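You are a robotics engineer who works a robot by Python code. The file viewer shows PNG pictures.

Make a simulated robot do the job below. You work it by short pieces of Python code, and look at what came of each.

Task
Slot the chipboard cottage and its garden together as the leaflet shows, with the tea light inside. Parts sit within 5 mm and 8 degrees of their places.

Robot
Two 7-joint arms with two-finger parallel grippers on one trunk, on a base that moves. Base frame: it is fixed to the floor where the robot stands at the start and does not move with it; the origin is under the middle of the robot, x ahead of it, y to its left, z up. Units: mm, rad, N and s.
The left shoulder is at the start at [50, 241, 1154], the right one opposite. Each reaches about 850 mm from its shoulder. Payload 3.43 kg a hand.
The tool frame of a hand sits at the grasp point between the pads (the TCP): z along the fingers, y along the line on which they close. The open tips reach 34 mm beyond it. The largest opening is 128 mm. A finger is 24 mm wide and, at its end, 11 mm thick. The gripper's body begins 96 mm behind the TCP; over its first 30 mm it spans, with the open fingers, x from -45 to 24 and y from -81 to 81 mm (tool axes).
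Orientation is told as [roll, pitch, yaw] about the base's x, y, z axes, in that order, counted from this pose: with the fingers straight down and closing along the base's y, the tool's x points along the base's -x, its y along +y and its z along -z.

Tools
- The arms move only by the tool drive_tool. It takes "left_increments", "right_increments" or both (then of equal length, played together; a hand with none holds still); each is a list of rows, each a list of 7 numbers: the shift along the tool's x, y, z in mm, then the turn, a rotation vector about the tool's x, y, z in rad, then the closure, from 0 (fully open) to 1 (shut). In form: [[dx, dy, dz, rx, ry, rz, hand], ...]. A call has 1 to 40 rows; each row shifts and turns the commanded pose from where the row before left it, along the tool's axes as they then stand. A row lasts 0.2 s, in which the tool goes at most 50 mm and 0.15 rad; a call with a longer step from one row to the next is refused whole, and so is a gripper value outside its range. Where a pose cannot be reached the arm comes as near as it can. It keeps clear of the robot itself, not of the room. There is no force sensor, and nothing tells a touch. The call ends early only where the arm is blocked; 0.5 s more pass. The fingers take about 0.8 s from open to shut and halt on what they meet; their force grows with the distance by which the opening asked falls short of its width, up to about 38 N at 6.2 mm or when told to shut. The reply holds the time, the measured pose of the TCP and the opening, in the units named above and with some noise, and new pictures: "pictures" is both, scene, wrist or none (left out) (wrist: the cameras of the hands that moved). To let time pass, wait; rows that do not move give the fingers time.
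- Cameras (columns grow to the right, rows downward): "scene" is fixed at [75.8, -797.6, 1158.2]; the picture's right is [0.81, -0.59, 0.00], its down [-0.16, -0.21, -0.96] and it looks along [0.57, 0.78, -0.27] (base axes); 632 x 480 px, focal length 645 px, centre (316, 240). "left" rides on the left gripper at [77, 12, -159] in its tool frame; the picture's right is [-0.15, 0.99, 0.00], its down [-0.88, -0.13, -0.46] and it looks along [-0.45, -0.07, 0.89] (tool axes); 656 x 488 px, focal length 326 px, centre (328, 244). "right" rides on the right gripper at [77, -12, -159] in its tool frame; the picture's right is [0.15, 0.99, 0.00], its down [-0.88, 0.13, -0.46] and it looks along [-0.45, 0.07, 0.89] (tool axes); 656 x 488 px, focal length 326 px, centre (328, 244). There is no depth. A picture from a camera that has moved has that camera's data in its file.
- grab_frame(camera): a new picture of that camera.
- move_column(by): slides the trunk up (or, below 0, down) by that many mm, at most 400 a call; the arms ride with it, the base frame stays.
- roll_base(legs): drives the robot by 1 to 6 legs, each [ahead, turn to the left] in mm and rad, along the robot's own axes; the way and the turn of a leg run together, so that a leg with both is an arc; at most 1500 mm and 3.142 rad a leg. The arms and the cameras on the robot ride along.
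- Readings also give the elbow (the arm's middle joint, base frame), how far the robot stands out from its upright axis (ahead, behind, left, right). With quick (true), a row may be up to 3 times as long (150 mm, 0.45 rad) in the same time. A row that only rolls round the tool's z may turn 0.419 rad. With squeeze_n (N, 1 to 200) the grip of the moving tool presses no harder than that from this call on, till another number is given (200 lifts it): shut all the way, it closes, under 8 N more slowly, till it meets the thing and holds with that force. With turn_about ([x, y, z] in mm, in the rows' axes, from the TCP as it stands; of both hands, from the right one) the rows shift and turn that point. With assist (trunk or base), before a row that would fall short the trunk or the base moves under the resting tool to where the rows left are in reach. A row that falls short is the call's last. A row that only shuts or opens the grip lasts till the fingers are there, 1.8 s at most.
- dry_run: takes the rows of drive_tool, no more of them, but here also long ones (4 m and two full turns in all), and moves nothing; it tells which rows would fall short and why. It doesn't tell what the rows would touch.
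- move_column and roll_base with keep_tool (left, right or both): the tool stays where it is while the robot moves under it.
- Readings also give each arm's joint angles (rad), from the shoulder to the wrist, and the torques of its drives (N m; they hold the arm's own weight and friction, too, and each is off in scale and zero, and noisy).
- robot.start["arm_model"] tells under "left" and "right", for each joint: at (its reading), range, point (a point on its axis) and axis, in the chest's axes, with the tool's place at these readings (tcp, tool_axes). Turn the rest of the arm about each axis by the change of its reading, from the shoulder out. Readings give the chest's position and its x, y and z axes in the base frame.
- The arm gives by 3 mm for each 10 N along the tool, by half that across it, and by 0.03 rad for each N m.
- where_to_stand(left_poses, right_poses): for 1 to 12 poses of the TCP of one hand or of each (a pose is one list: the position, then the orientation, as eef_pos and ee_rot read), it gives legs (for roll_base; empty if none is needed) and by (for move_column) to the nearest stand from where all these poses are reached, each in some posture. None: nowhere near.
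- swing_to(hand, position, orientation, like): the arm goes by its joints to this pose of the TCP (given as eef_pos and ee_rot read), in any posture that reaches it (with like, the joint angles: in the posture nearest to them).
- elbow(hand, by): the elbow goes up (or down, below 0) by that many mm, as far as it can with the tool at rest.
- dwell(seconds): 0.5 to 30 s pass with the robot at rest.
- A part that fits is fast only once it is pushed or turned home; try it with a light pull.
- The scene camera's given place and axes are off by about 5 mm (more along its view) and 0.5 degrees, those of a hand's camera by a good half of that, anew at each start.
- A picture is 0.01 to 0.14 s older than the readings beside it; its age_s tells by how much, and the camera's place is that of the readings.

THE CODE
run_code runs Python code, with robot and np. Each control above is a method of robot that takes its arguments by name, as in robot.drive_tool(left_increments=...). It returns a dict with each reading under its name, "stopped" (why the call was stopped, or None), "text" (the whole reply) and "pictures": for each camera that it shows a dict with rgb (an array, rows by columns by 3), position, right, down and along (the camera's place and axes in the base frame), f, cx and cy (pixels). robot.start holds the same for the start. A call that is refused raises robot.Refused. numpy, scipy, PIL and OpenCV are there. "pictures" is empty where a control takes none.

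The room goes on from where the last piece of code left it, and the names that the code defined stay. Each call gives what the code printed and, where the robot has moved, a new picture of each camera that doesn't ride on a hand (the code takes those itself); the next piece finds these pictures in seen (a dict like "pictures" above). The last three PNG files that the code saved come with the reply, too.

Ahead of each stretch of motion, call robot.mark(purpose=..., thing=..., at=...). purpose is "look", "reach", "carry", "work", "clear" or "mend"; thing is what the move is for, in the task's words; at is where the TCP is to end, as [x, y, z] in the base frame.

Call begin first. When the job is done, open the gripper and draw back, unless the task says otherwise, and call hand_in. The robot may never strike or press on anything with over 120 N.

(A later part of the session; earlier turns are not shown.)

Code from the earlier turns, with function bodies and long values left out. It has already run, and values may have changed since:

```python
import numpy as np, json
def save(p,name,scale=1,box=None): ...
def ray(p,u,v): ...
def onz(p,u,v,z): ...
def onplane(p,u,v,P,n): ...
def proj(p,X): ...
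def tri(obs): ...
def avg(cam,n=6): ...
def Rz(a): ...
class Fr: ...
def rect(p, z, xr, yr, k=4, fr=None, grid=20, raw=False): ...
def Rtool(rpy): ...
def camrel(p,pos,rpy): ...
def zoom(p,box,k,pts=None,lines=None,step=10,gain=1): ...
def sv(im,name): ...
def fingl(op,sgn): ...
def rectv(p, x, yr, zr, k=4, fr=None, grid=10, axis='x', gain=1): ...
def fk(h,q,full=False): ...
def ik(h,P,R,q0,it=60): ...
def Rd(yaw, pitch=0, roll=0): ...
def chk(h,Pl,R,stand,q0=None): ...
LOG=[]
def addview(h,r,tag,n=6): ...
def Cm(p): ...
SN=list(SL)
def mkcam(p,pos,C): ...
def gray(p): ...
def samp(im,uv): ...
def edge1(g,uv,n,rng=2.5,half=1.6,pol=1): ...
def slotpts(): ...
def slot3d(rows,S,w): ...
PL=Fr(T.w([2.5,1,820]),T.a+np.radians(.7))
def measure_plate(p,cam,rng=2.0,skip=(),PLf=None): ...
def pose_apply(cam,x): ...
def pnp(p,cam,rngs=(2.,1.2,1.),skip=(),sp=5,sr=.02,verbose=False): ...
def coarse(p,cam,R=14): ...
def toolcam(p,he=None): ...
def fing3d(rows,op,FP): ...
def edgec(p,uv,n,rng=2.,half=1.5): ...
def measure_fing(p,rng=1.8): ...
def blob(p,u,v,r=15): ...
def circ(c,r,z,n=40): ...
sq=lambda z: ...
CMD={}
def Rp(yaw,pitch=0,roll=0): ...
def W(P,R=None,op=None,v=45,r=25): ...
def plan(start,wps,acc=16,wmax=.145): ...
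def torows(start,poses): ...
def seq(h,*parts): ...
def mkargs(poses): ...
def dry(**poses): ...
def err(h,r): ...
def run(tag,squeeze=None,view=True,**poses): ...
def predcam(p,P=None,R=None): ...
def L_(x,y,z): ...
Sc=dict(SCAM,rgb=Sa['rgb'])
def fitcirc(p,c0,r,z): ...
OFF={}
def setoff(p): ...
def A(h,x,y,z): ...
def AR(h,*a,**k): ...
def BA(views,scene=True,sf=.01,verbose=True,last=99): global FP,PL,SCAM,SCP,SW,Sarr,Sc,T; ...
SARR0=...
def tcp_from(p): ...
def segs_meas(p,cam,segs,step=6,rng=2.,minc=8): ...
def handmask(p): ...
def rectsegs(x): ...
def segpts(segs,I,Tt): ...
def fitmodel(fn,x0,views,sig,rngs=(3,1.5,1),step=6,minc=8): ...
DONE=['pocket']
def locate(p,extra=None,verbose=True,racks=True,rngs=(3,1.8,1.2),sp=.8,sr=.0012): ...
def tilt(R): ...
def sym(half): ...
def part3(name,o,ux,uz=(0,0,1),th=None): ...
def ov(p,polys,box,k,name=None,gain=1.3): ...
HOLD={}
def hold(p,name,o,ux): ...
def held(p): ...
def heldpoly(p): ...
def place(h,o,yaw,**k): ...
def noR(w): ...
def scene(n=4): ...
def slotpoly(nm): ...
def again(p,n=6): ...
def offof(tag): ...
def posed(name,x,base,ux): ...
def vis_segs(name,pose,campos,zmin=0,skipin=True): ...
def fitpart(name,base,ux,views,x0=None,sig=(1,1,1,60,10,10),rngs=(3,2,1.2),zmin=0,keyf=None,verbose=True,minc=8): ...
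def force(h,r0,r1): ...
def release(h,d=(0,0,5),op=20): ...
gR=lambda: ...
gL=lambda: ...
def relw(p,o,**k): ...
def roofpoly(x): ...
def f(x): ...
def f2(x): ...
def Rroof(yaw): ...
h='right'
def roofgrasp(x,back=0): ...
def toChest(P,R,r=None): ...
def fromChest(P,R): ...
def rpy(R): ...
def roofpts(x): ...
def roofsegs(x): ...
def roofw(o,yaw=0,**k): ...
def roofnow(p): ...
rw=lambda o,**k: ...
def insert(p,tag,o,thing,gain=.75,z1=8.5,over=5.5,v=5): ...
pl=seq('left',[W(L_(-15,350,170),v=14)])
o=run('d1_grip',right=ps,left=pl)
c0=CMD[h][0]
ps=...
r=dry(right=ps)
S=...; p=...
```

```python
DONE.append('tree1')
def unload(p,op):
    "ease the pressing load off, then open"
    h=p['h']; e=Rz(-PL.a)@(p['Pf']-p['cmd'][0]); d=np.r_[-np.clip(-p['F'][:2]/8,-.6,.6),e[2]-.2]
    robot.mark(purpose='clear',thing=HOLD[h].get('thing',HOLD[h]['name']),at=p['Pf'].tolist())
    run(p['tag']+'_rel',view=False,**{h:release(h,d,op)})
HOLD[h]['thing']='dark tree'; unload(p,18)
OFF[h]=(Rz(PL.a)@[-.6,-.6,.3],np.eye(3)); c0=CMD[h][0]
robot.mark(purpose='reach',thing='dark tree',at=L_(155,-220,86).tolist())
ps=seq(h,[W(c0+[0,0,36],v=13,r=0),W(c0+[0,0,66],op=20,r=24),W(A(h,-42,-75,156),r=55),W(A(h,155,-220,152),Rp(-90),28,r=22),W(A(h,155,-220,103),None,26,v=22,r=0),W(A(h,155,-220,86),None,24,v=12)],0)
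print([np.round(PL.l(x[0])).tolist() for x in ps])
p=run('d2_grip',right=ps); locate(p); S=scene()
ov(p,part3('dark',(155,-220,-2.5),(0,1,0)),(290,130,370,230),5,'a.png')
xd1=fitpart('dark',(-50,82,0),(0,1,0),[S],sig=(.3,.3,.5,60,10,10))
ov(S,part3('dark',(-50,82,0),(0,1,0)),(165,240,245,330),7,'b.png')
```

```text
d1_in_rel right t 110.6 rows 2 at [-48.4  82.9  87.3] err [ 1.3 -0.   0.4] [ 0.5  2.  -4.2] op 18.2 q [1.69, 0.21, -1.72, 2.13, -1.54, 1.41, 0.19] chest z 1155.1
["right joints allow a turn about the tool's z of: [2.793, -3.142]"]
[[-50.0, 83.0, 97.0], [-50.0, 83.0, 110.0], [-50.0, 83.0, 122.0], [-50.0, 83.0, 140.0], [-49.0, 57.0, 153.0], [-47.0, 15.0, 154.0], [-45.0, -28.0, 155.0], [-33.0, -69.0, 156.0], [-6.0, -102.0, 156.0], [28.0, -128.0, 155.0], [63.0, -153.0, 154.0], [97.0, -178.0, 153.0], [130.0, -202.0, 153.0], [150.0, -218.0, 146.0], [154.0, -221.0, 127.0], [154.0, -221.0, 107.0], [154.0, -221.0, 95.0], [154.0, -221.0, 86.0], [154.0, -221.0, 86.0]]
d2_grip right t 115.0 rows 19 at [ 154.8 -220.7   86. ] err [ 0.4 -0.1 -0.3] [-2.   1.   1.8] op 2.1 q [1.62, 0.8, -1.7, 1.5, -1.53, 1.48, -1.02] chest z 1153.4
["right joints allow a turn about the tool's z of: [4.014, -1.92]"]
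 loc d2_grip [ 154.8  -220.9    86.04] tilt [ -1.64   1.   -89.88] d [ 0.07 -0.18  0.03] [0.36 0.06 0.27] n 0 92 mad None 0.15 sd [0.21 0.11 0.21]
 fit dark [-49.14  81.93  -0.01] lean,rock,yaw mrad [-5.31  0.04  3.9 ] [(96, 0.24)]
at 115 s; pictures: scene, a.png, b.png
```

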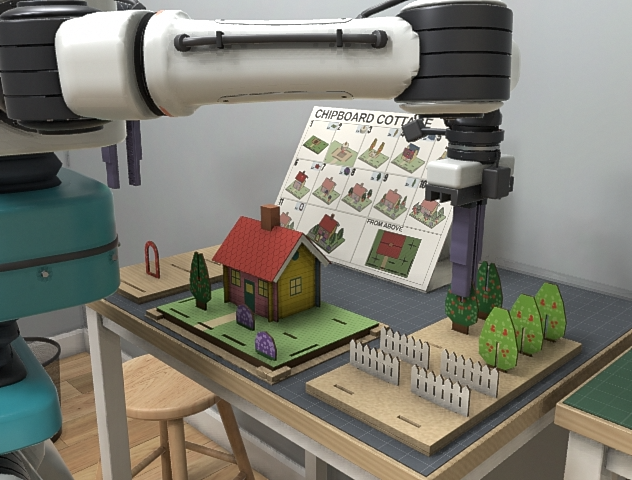

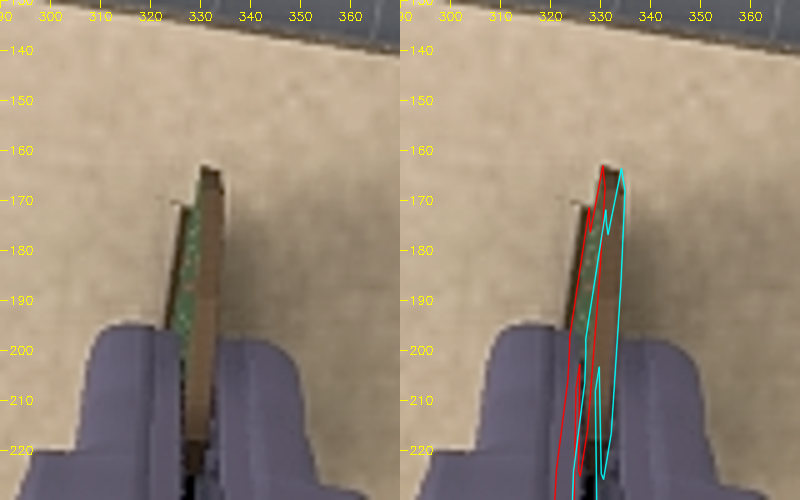

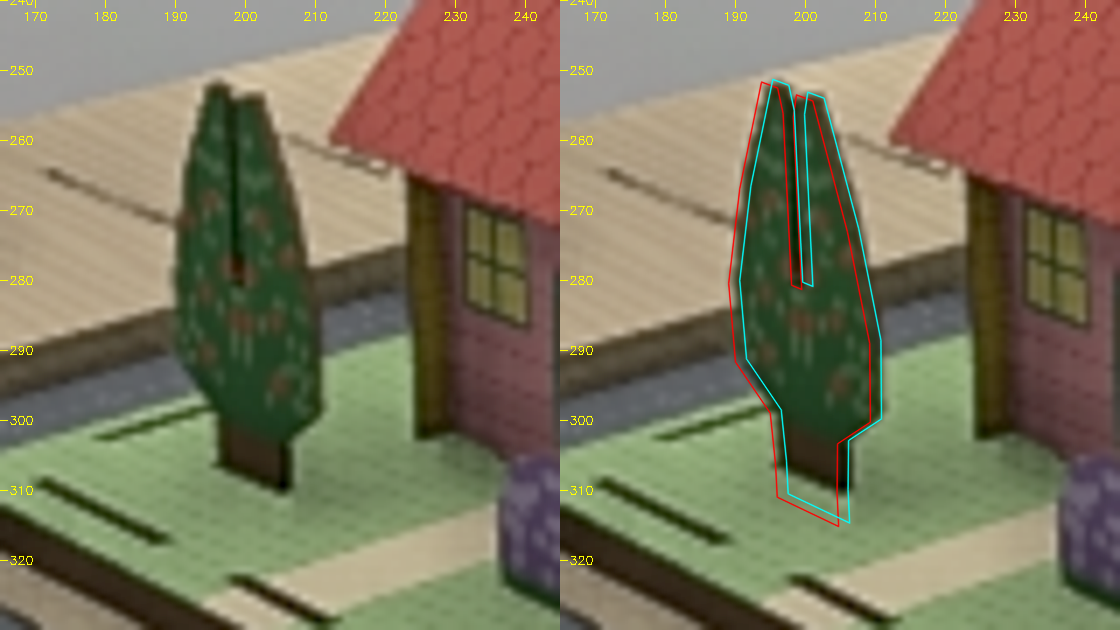

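```python
def carry_insert(p,tag,name,thing,rack,slot,yaw,wps,off=(0,0,0),z=.3,ux=(0,1,0),box=None,zr=-2.5,hover=12):
    h=p['h']; hold(p,name,(*rack,zr),ux); HOLD[h]['thing']=thing; OFF[h]=(Rz(PL.a)@np.array(off,float),np.eye(3)); s=SARR0[SN.index(slot),:2]
    robot.mark(purpose='carry',thing=thing,at=place(h,(*s,z),yaw)['P'].tolist())
    ps=seq(h,wps(CMD[h][0])+[noR(place(h,(*s,hover),yaw,v=14))]); print([np.round(PL.l(x[0])).tolist() for x in ps]); r=dry(**{h:ps})
    if 'every row' not in r['text']: return p
    p=run(tag+'_over',**{h:ps}); locate(p); print(held(p)[0])
    a=ov(p,heldpoly(p)+[slotpoly(slot)],(290,120,370,230),5,'a.png')
    if np.linalg.norm(held(p)[0][:2]-s)<2.5:
        p=insert(p,tag+'_in',(*s,z),thing); S=scene(); DONE.append(slot)
        sv(np.vstack([a,ov(p,heldpoly(p)+[slotpoly(slot)],(290,120,370,230),5)]),'a.png')
        uv=proj(Sc,PL.w([*s,30])).astype(int); ov(S,heldpoly(p),(uv[0]-45,uv[1]-50,uv[0]+45,uv[1]+40),7,'b.png')
    return p
p=carry_insert(p,'d2','dark','dark tree',(155,-220),'tree2',-90,lambda c0:[W(c0+[0,0,14],v=9,r=0),W(c0+[0,0,48],CMD[h][1],r=24),place(h,(-21,-80,44),-90,r=20)],z=0)
```

```text
in hand [ 1.   0.3 88.5] [   -1.6    -1.  -1000. ]
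[[154.0, -221.0, 94.0], [154.0, -221.0, 103.0], [154.0, -220.0, 121.0], [135.0, -205.0, 134.0], [102.0, -179.0, 134.0], [70.0, -153.0, 133.0], [38.0, -128.0, 133.0], [8.0, -104.0, 133.0], [-12.0, -88.0, 131.0], [-20.0, -81.0, 122.0], [-22.0, -79.0, 109.0], [-22.0, -79.0, 101.0]]
{'right': 12} every row is in reach
d2_over right t 117.9 rows 12 at [-20.5 -78.9  98.6] err [ 1.5 -0.  -1.9] [-0.4  2.  -1.2] op 2.4 q [1.67, 0.81, -1.68, 2.29, -1.55, 1.5, -0.24] chest z 1152.6
["right joints allow a turn about the tool's z of: [3.142, -2.618]"]
 loc d2_over [-21.6  -78.44 100.18] tilt [ -2.94   0.48 -90.  ] d [-1.16  0.29  1.57] [-0.71 -1.64  1.18] n 48 43 mad 0.15 0.14 sd [0.11 0.14 0.15]
[-21.6 -77.7  11.6]
d2_in right t 118.9 rows 4 at [-21.7 -78.9  88.4] err [0.6 0.2 5. ] [-1.4  0.  -1.2] op 2.4 q [1.64, 0.81, -1.7, 2.29, -1.58, 1.48, -0.24] chest z 1151.6
["right joints allow a turn about the tool's z of: [3.142, -2.618]"]
 loc d2_in [-22.31 -78.66  88.55] tilt [ -3.8   -0.9  -89.99] d [-0.63  0.17  0.13] [-0.66 -1.01  1.3 ] n 47 41 mad 0.15 0.15 sd [0.09 0.13 0.14]
 held [-22.2 -78.    0. ] force [-1.6 -2.4 12.2]
at 119 s; pictures: scene, a.png, b.png
```

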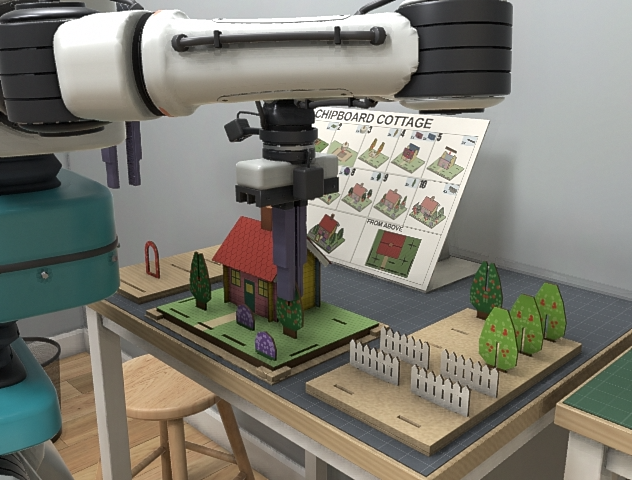

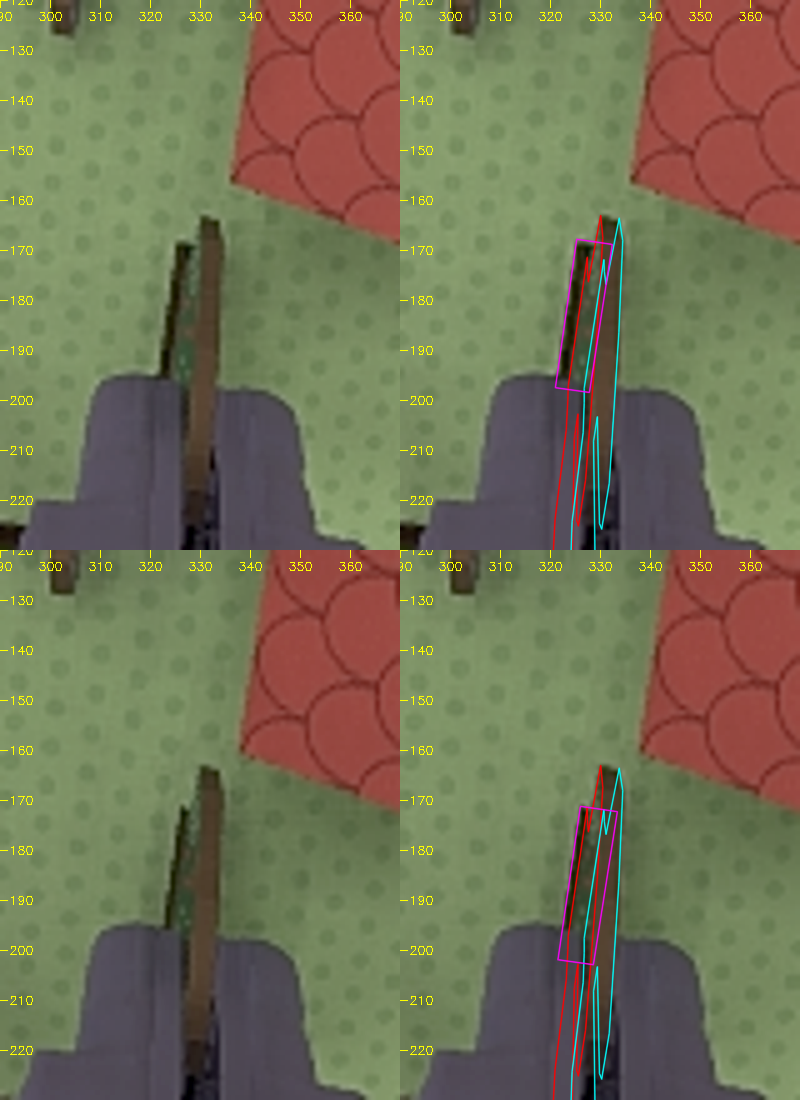

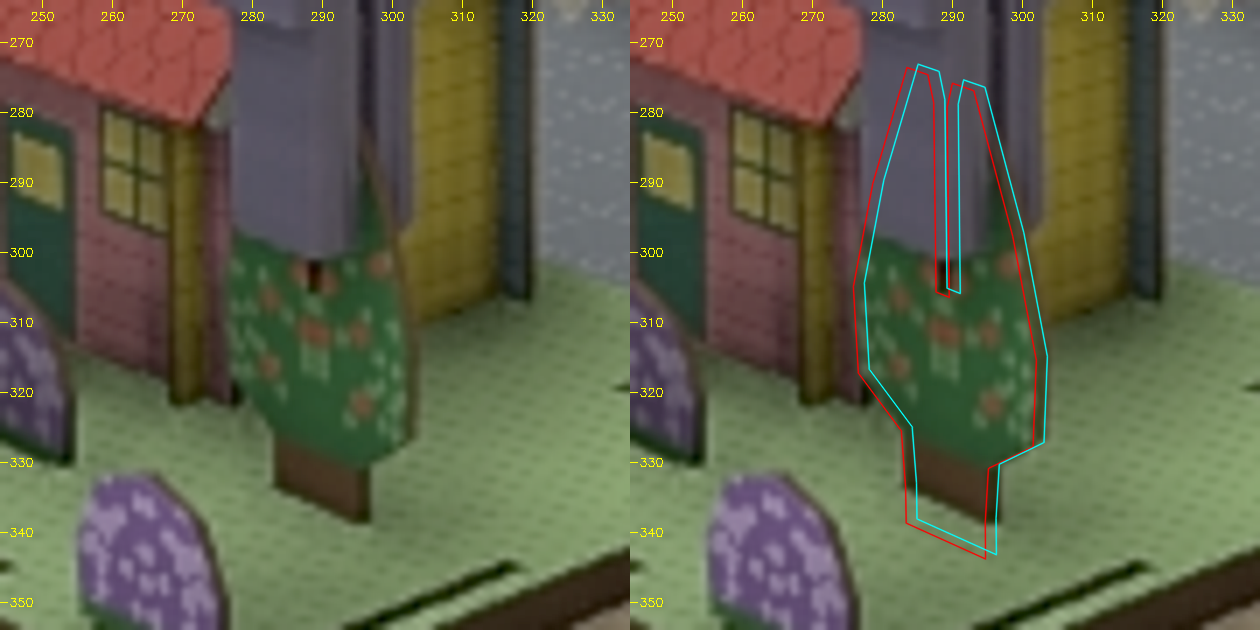

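```python
unload(p,18)
OFF[h]=(Rz(PL.a)@[-.4,0,.2],np.eye(3)); c0=CMD[h][0]
robot.mark(purpose='reach',thing='dark tree',at=L_(215,-220,86).tolist())
ps=seq(h,[W(c0+[0,0,36],v=13,r=0),W(c0+[0,0,64],op=20,r=24),W(A(h,215,-220,152),Rp(-90),28,r=22),W(A(h,215,-220,103),None,26,v=22,r=0),W(A(h,215,-220,86),None,24,v=12)],0)
r=dry(right=ps); assert 'every row' in r['text']
p=run('d3_grip',right=ps); locate(p); S=scene()
xd2=fitpart('dark',(-22,-78,0),(0,1,0),[S],sig=(.3,.3,.5,60,10,10))
ov(p,part3('dark',(215,-220,-2.5),(0,1,0)),(290,130,370,230),5,'c.png')
assert 1<p['op']<3.5 and np.linalg.norm(PL.l(p['Pf'])-[215,-220,86])<3
p=carry_insert(p,'d3','dark','dark tree',(215,-220),'tree3',-90,lambda c0:[W(c0+[0,0,14],v=9,r=0),W(c0+[0,0,42],CMD[h][1],r=22),place(h,(59,-91,40),-90,r=18)],z=0)
```

```text
d2_in_rel right t 119.7 rows 2 at [-21.5 -78.9  88.4] err [1.  0.6 0.1] [-0.4  0.  -1.2] op 18.3 q [1.64, 0.81, -1.72, 2.29, -1.6, 1.47, -0.24] chest z 1158.3
["right joints allow a turn about the tool's z of: [3.142, -2.618]"]
{'right': 16} every row is in reach
d3_grip right t 123.5 rows 16 at [ 216.2 -219.3   85.8] err [ 1.6  0.7 -0.4] [1.  3.  2.8] op 2.7 q [1.58, 0.61, -1.67, 1.16, -1.52, 1.5, -1.17] chest z 1157.9
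["right joints allow a turn about the tool's z of: [4.189, -1.745]"]
 loc d3_grip [ 215.65 -219.47   86.48] tilt [  0.68   3.53 -89.84] d [-0.52 -0.28  0.66] [-0.38  0.47  0.  ] n 0 52 mad None 0.17 sd [0.2  0.13 0.54]
 fit dark [-21.42 -78.17  -0.02] lean,rock,yaw mrad [-24.11   0.64  13.28] [(79, 0.36)]
 in hand [-0.6 -0.3 89. ] [    0.7    -3.5 -1000. ]
[[215.0, -220.0, 94.0], [215.0, -220.0, 103.0], [214.0, -219.0, 121.0], [191.0, -200.0, 128.0], [159.0, -174.0, 128.0], [127.0, -147.0, 129.0], [95.0, -121.0, 129.0], [72.0, -101.0, 129.0], [61.0, -92.0, 122.0], [58.0, -90.0, 110.0], [58.0, -89.0, 101.0]]
{'right': 11} every row is in reach
d3_over right t 126.2 rows 11 at [ 58.4 -89.2 101.5] err [0.4 0.3 0.5] [0.3 4.  2.8] op 2.7 q [1.66, 0.73, -1.68, 1.98, -1.52, 1.5, -0.47] chest z 1151.5
["right joints allow a turn about the tool's z of: [3.491, -2.443]"]
 loc d3_over [ 58.12 -88.87 102.  ] tilt [  0.55   3.39 -89.86] d [-0.37  0.29  0.49] [-0.35 -0.67 -0.27] n 39 47 mad 0.13 0.16 sd [0.14 0.15 0.14]
[ 57.8 -89.4  13. ]
d3_in right t 127.5 rows 5 at [ 58.9 -90.2  89. ] err [ 0.8 -0.3  6.6] [-1.7 -3.   0.8] op 2.7 q [1.64, 0.73, -1.69, 1.98, -1.56, 1.48, -0.47] chest z 1152.9
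["right joints allow a turn about the tool's z of: [3.491, -2.443]"]
 loc d3_in [ 57.79 -89.42  89.36] tilt [ -1.28  -2.31 -89.86] d [-1.21  0.6   0.34] [-0.39  0.64  1.7 ] n 36 45 mad 0.1 0.2 sd [0.13 0.14 0.13]
 held [ 58.  -90.1   0.4] force [-2.1 -1.  15.4]
at 128 s; pictures: scene, c.png, a.png, b.png
```

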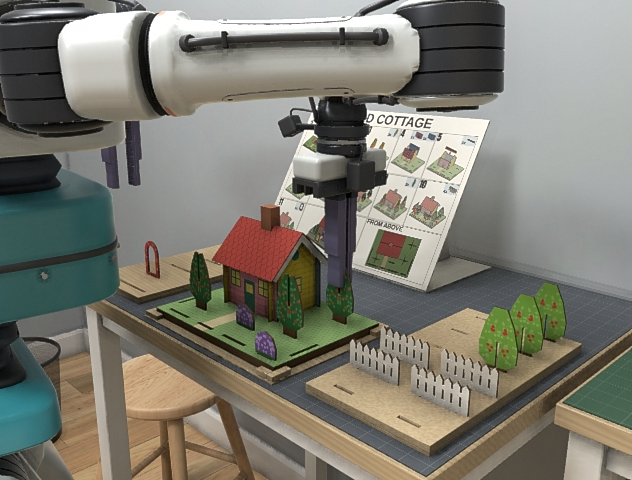

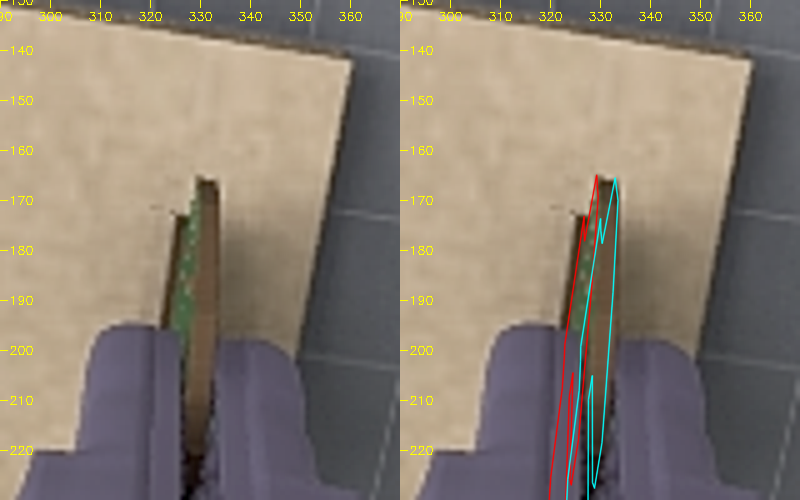

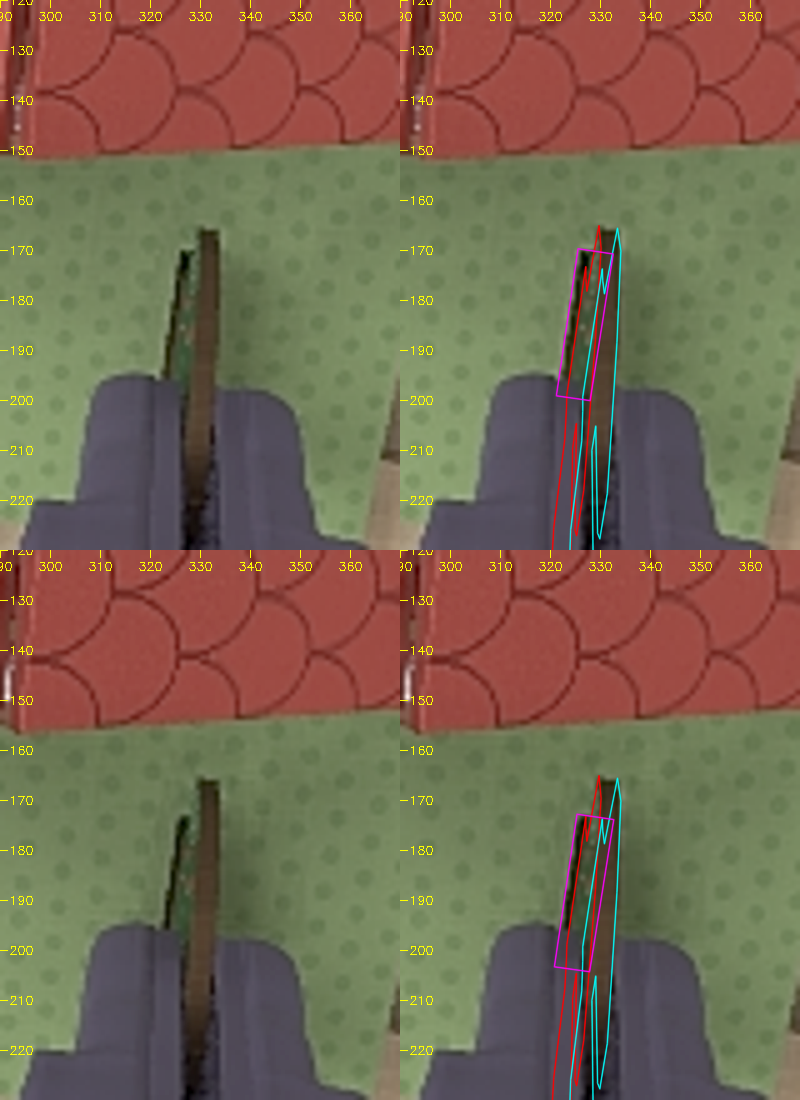

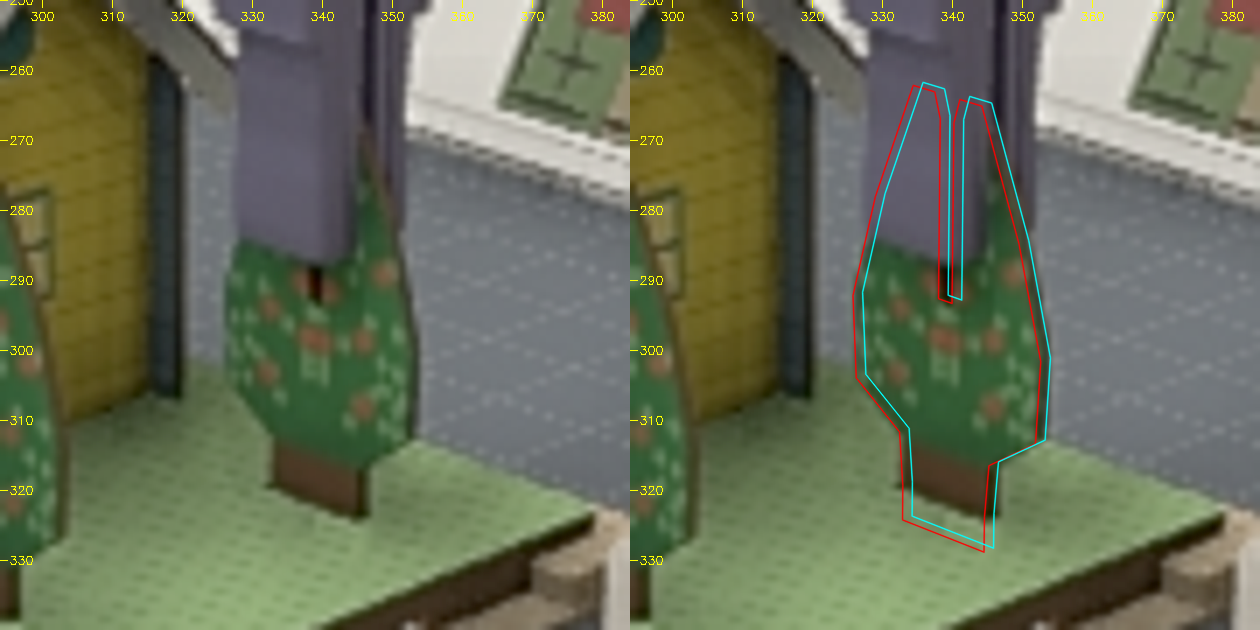

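```python
unload(p,18)
OFF[h]=(Rz(PL.a)@[-.5,0,.2],np.eye(3)); c0=CMD[h][0]
robot.mark(purpose='reach',thing='light tree',at=L_(95,-327,66).tolist())
ps=seq(h,[W(c0+[0,0,36],v=13,r=0),W(c0+[0,0,60],op=20,r=22),W(A(h,95,-327,142),Rp(-90),28,r=22),W(A(h,95,-327,83),None,26,v=22,r=0),W(A(h,95,-327,66),None,24,v=12)],0)
r=dry(right=ps); assert 'every row' in r['text']
p=run('l1_grip',right=ps); locate(p); S=scene()
ov(p,part3('light',(95,-310,-10.5),(0,1,0)),(290,110,380,230),6,'a.png')
xd3=fitpart('dark',(58,-90,0),(0,1,0),[S],sig=(.3,.3,.5,60,10,10))
ov(S,part3('dark',(58,-90,0),(0,1,0))+part3('dark',(-22,-78,0),(0,1,0)),(265,250,365,345),7,'b.png')
```

```text
d3_in_rel right t 128.4 rows 2 at [ 56.7 -89.8  88.7] err [-1.1  0.3 -0.4] [-1.7 -5.   0.8] op 18.6 q [1.64, 0.74, -1.69, 1.99, -1.56, 1.48, -0.46] chest z 1151.7
["right joints allow a turn about the tool's z of: [3.491, -2.443]"]
{'right': 15} every row is in reach
l1_grip right t 132.1 rows 15 at [  94.4 -325.9   68.2] err [-0.1  1.1  2. ] [-6.  -2.  -3.2] op 2.4 q [1.57, 1.11, -1.69, 1.61, -1.58, 1.46, -1.21] chest z 1153.2
["right joints allow a turn about the tool's z of: [4.189, -1.745]"]
 loc l1_grip [  94.54 -326.23   66.71] tilt [ -6.17  -1.57 -90.12] d [ 0.16 -0.31 -1.51] [-0.22  0.39  1.16] n 0 80 mad None 0.07 sd [0.19 0.14 0.11]
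 fit dark [ 58.15 -90.38  -0.03] lean,rock,yaw mrad [ 2.37 -0.03 12.82] [(96, 0.2)]
at 132 s; pictures: scene, a.png, b.png
```

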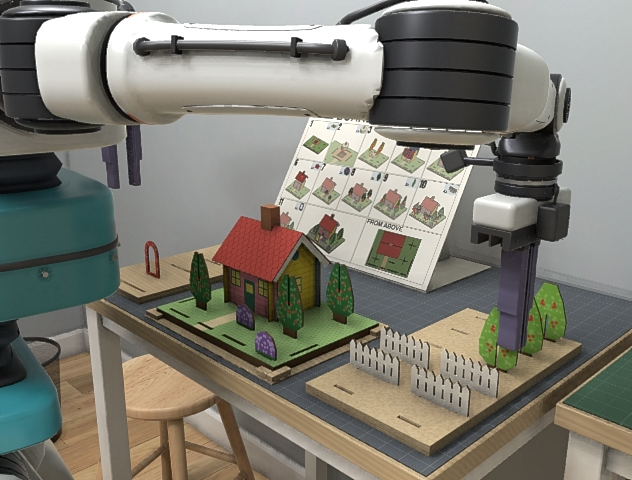

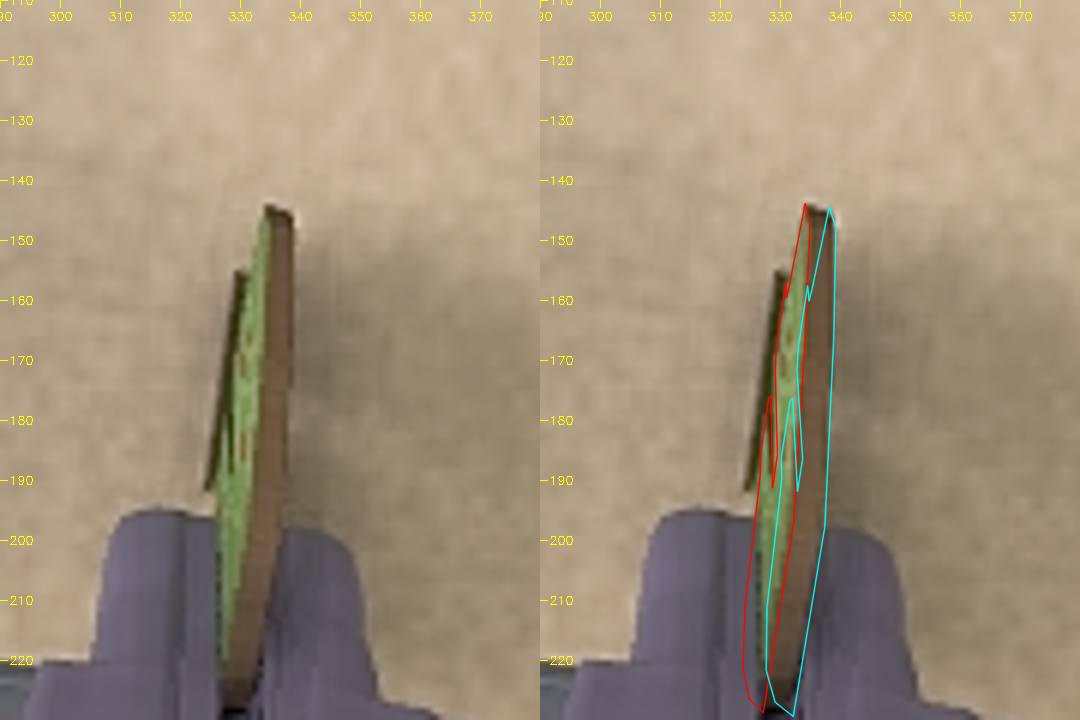

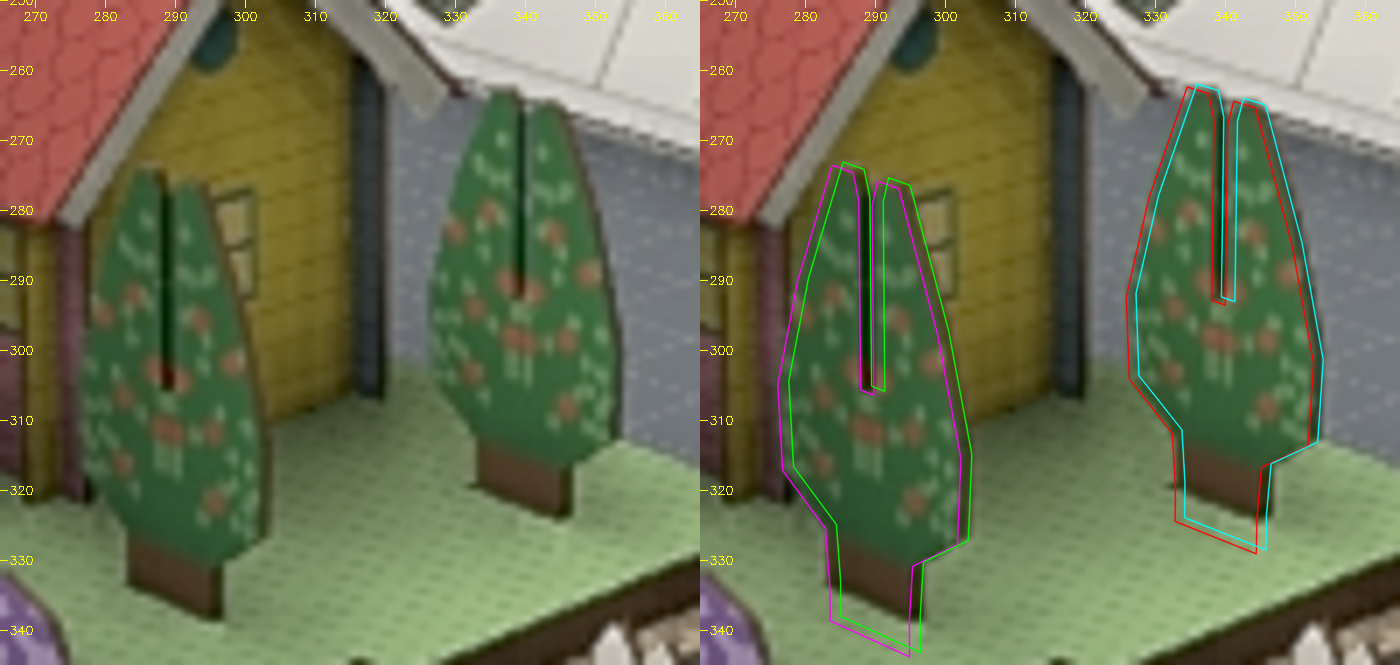

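```python
hold(p,'light',(95,-310,-10.5),(0,1,0)); HOLD[h]['thing']='light tree'; c0=CMD[h][0]; OFF[h]=(Rz(PL.a)@[.2,0,-.3],np.eye(3))
robot.mark(purpose='carry',thing='light tree',at=place(h,(-50,82,.5),-180)['P'].tolist())
ps=seq(h,[W(c0+[0,0,14],v=9,r=0),W(c0+Rz(PL.a)@[-2,2,75],CMD[h][1],r=34),noR(place(h,(10,-190,110),-135,r=50)),noR(place(h,(-42,-60,110),-170,r=50)),place(h,(-50,82,110),-180,r=14),noR(place(h,(-50,82,90),-180,v=12))])
print([np.round(PL.l(x[0])).tolist() for x in ps]); r=dry(right=ps+plan(ps[-1],[place(h,(-50,82,-5),-180)])); assert 'every row' in r['text']
p=run('l1_over',right=ps); locate(p); print(held(p)); S=scene()
xd1=fitpart('dark',(-50,82,0),(0,1,0),[S,p],sig=(.3,.3,.5,60,10,10),zmin=10)
dk=lambda x,b:part3('dark',*posed('dark',x,(*b,0),(0,1,0)))
ov(p,heldpoly(p)+dk(xd1,(-50,82)),(285,110,385,230),6,'a.png')
ov(S,heldpoly(p)+dk(xd1,(-50,82)),(160,180,240,320),6,'b.png')
```

```text
in hand [16.7  0.3 77.1] [   -6.2     1.6 -1000. ]
[[94.0, -327.0, 74.0], [94.0, -327.0, 83.0], [94.0, -326.0, 103.0], [88.0, -319.0, 136.0], [69.0, -294.0, 153.0], [46.0, -264.0, 164.0], [23.0, -233.0, 175.0], [2.0, -201.0, 183.0], [-16.0, -166.0, 187.0], [-31.0, -129.0, 187.0], [-45.0, -92.0, 187.0], [-55.0, -54.0, 187.0], [-61.0, -15.0, 187.0], [-63.0, 25.0, 187.0], [-65.0, 59.0, 187.0], [-66.0, 77.0, 185.0], [-66.0, 82.0, 175.0], [-66.0, 82.0, 167.0]]
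{'right': 23} every row is in reach
l1_over right t 136.2 rows 18 at [-66.2  83.2 166.6] err [-0.1  1.2 -0.3] [-2.  -2.2 -0.4] op 2.4 q [1.95, 0.22, -1.64, 2.15, -1.24, 1.38, 1.75] chest z 1154.9
["right joints allow a turn about the tool's z of: [2.094, -4.712]"]
 loc l1_over [-65.75  83.15 167.55] tilt [ -2.46   3.02 179.91] d [0.4  0.01 0.93] [-0.32 -1.04 -1.21] n 77 118 mad 0.13 0.17 sd [0.18 0.12 0.09]
(array([-49.3,  82.9,  90.4]), array([ 1., -0.,  0.]), array([-0.,  0.,  1.]))
 fit dark [-49.65  81.85   0.52] lean,rock,yaw mrad [-2.    1.64  2.78] [(84, 0.22), (91, 0.3)]
at 136 s; pictures: scene, a.png, b.png
```

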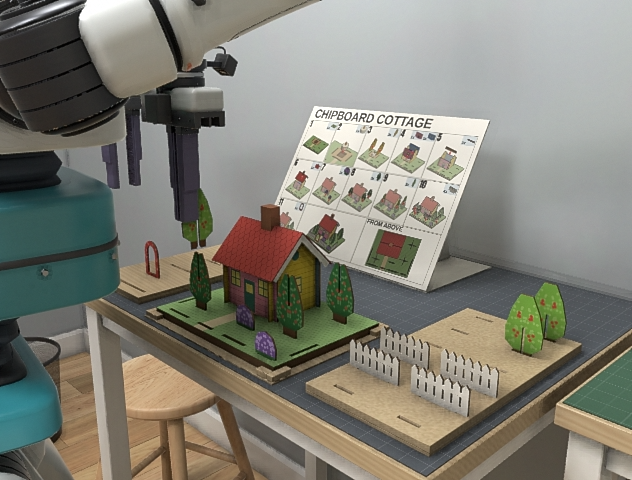

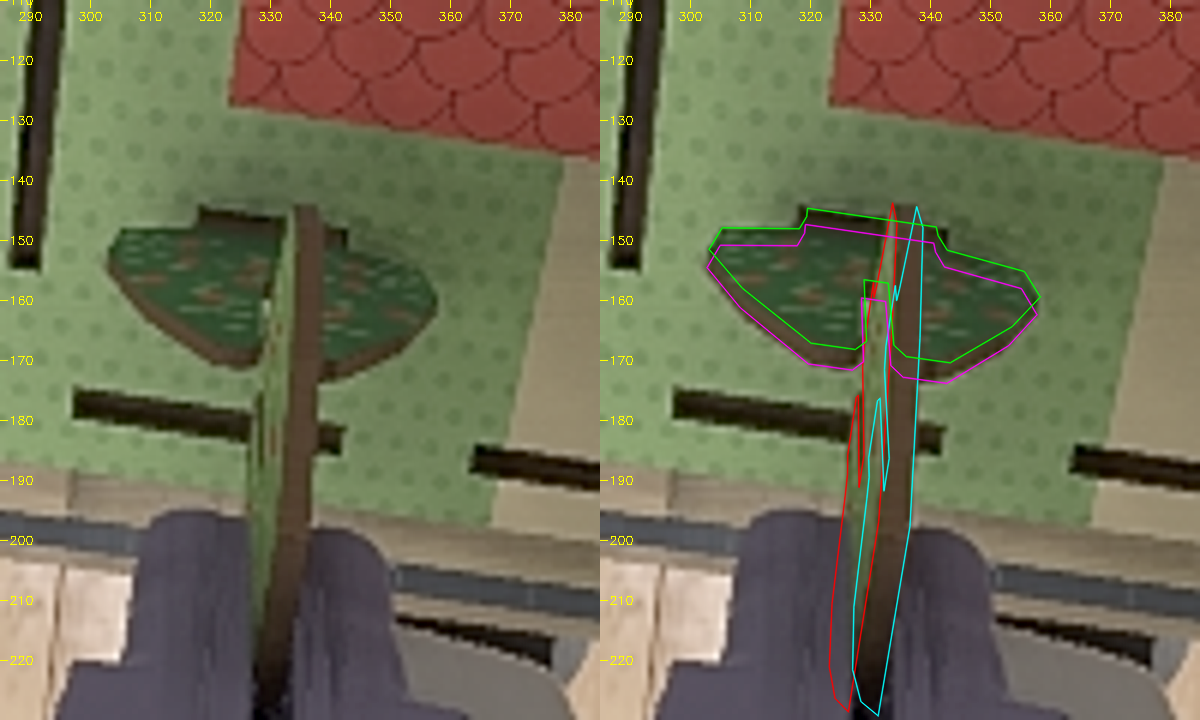

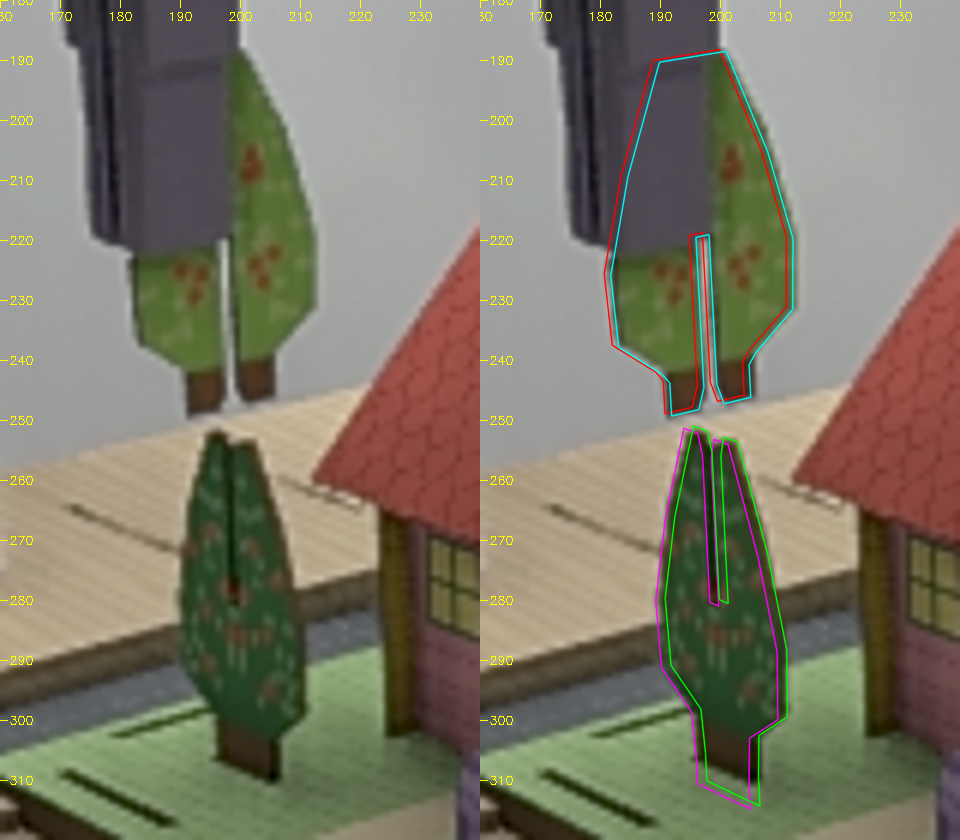

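```python
def cross(p,tag,o,gain=.8):
    h=p['h']; cur=held(p)[0]; o=np.array(o,float); t=cur+(o-cur)*gain; free=p['r']
    robot.mark(purpose='work',thing='light tree',at=(p['Pf']+Rz(PL.a)@(o-cur)).tolist())
    w=lambda z,v,r=1:relw(p,(t[0],t[1],z),v=v,r=r)
    q=run(tag,**{h:seq(h,[w(86,3),w(74,6),w(46,11),w(33,6),w(10,10),w(-4.5,5.5)])}); locate(q); q['F']=force(h,free,LOG[-1]); print(' held',held(q)[0],'force',q['F']); return q
DONE_=list(DONE)
p=cross(p,'l1_in',(-50,81.9,.3)); S=scene()
ov(p,heldpoly(p)+dk(xd1,(-50,82)),(280,110,390,240),6,'a.png')
ov(S,heldpoly(p)+dk(xd1,(-50,82)),(160,230,240,320),8,'b.png')
```

```text
l1_in right t 139.2 rows 14 at [-67.1  80.8  76.8] err [-0.5 -0.4  4.8] [-3.  -7.2 -4.4] op 2.4 q [1.8, 0.17, -1.85, 2.18, -1.51, 1.25, 1.83] chest z 1154.7
["right joints allow a turn about the tool's z of: [1.222, -4.712]"]
 loc l1_in [-67.3   81.53  77.16] tilt [ -4.12  -0.4  179.86] d [-0.3   0.68  0.35] [-1.2   0.43  1.94] n 67 55 mad 0.11 0.14 sd [0.12 0.08 0.12]
 held [-50.6  81.2   0.1] force [ 1.7 -0.8  9.1]
at 139 s; pictures: scene, a.png, b.png
```

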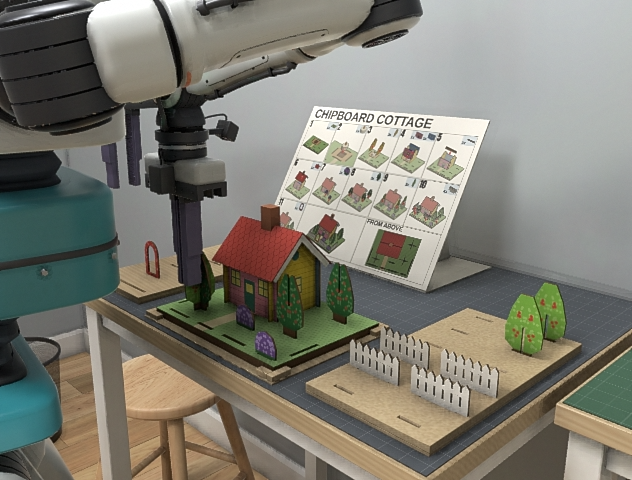

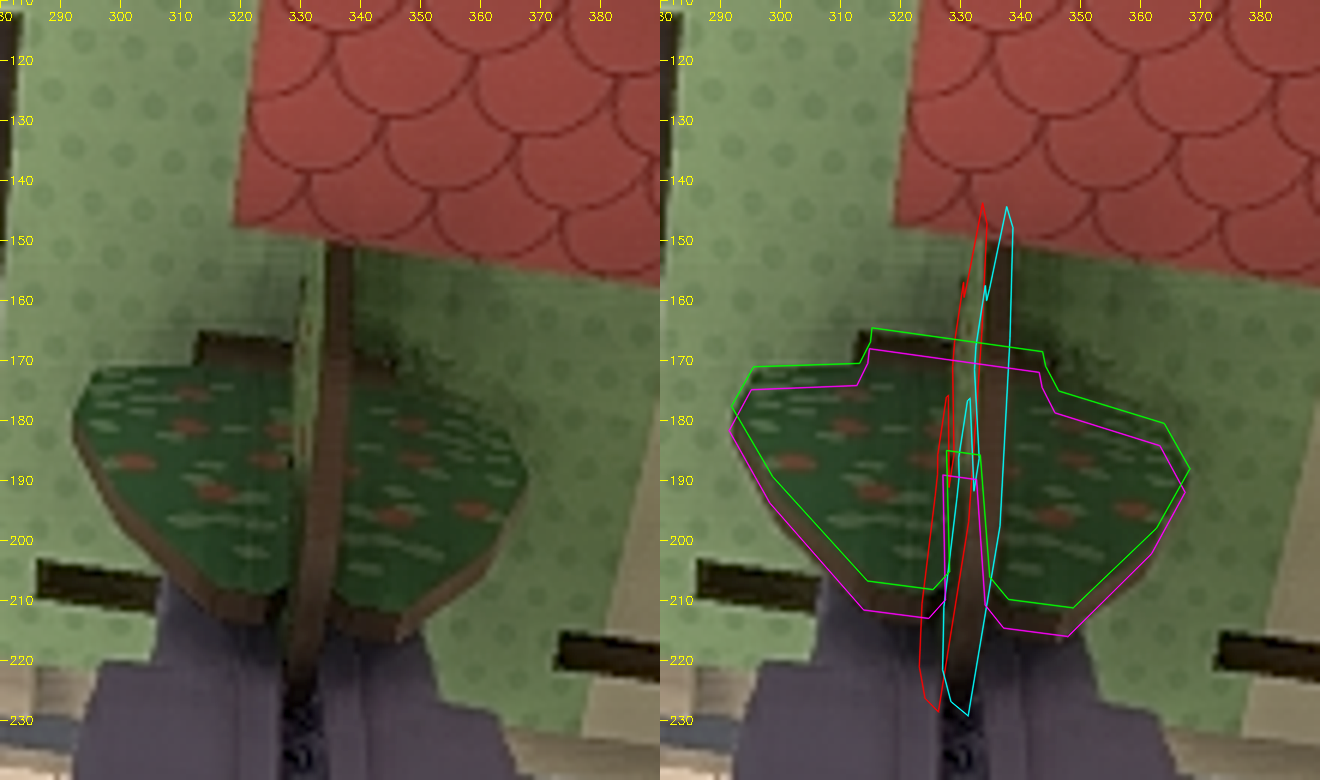

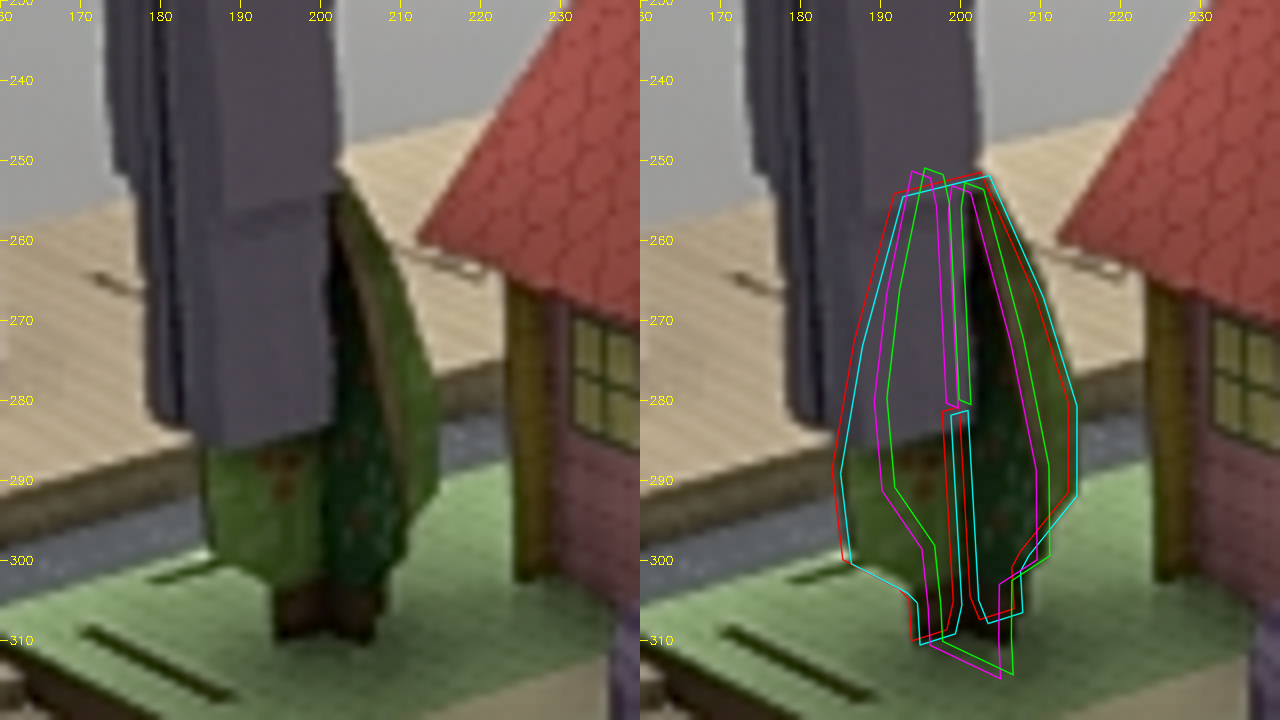

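```python
unload(p,18)
OFF[h]=(Rz(PL.a)@[0,-.3,0],np.eye(3)); c0=CMD[h][0]
robot.mark(purpose='reach',thing='light tree',at=L_(155,-327,66).tolist())
ps=seq(h,[W(c0+Rz(PL.a)@[-2,0,46],CMD[h][1],v=14,r=0),W(c0+Rz(PL.a)@[-2,0,76],op=20,r=24),W(A(h,-45,-75,156),r=60),W(A(h,155,-327,146),Rp(-90),28,r=22),W(A(h,155,-327,83),None,26,v=22,r=0),W(A(h,155,-327,66),None,24,v=12)],0)
r=dry(right=ps); assert 'every row' in r['text']
p=run('l2_grip',right=ps); locate(p); S=scene()
ov(p,part3('light',(155,-310,-10.5),(0,1,0)),(290,110,380,230),5,'c.png')
assert 1<p['op']<3.5 and np.linalg.norm(PL.l(p['Pf'])-[155,-327,66])<3
hold(p,'light',(155,-310,-10.5),(0,1,0)); HOLD[h]['thing']='light tree'; c0=CMD[h][0]; OFF[h]=(Rz(PL.a)@[.2,0,-.3],np.eye(3))
robot.mark(purpose='carry',thing='light tree',at=place(h,(-22,-78,.5),-180)['P'].tolist())
ps=seq(h,[W(c0+[0,0,14],v=9,r=0),W(c0+Rz(PL.a)@[-2,2,75],CMD[h][1],r=34),noR(place(h,(45,-190,110),-140,r=50)),place(h,(-22,-78,110),-180,r=14),noR(place(h,(-22,-78,90),-180,v=12))])
print([np.round(PL.l(x[0])).tolist() for x in ps]); r=dry(right=ps+plan(ps[-1],[place(h,(-22,-78,-5),-180)])); assert 'every row' in r['text']
p=run('l2_over',right=ps); locate(p); print(held(p)); S=scene()
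xd2=fitpart('dark',(-22,-78,0),(0,1,0),[S,p],sig=(.3,.3,.5,60,10,10),zmin=10)
ov(p,heldpoly(p)+dk(xd2,(-22,-78)),(285,110,385,230),6,'a.png')
ov(S,heldpoly(p)+dk(xd2,(-22,-78)),(170,195,330,345),4,'b.png')
```

```text
l1_in_rel right t 140.0 rows 2 at [-65.9  80.   75.8] err [ 0.5 -1.  -1.1] [-2.  -1.2 -0.4] op 18.4 q [1.8, 0.17, -1.85, 2.18, -1.51, 1.25, 1.82] chest z 1154.6
["right joints allow a turn about the tool's z of: [1.222, -4.712]"]
{'right': 22} every row is in reach
l2_grip right t 145.3 rows 22 at [ 155.9 -327.    66.9] err [0.9 0.3 0.9] [ 0.  -4.   3.8] op 2.1 q [1.62, 0.92, -1.76, 1.32, -1.5, 1.43, -1.32] chest z 1151.1
["right joints allow a turn about the tool's z of: [4.363, -1.571]"]
 loc l2_grip [ 155.42 -327.62   67.  ] tilt [ -0.13  -3.74 -89.76] d [-0.39 -0.69  0.08] [-0.19  0.24  0.45] n 0 58 mad None 0.11 sd [0.33 0.29 0.69]
 in hand [17.6 -0.6 77.5] [   -0.2     3.7 -1000. ]
[[155.0, -327.0, 74.0], [155.0, -327.0, 83.0], [154.0, -327.0, 103.0], [148.0, -320.0, 135.0], [134.0, -306.0, 148.0], [115.0, -286.0, 156.0], [96.0, -267.0, 163.0], [77.0, -247.0, 170.0], [58.0, -228.0, 177.0], [40.0, -207.0, 183.0], [24.0, -185.0, 186.0], [9.0, -162.0, 187.0], [-5.0, -137.0, 187.0], [-19.0, -113.0, 187.0], [-31.0, -92.0, 187.0], [-37.0, -82.0, 185.0], [-39.0, -78.0, 176.0], [-39.0, -78.0, 167.0]]
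{'right': 23} every row is in reach
l2_over right t 149.3 rows 18 at [-39.4 -77.7 167.2] err [-0.   0.3  0. ] [-1.  -0.2  4.6] op 2.1 q [1.95, 0.82, -1.72, 2.33, -1.29, 1.49, 1.33] chest z 1155.2
["right joints allow a turn about the tool's z of: [1.745, -4.363]"]
 loc l2_over [-39.86 -77.55 167.47] tilt [  -1.14    0.25 -179.74] d [-0.46  0.13  0.25] [-0.18  0.23 -0.11] n 65 127 mad 0.15 0.13 sd [0.19 0.12 0.08]
(array([-22.2, -77.6,  90. ]), array([ 1.,  0., -0.]), array([0., 0., 1.]))
 fit dark [-21.99 -77.93   0.22] lean,rock,yaw mrad [-4.94  7.76  9.3 ] [(80, 0.22), (90, 0.31)]
at 149 s; pictures: scene, c.png, a.png, b.png
```

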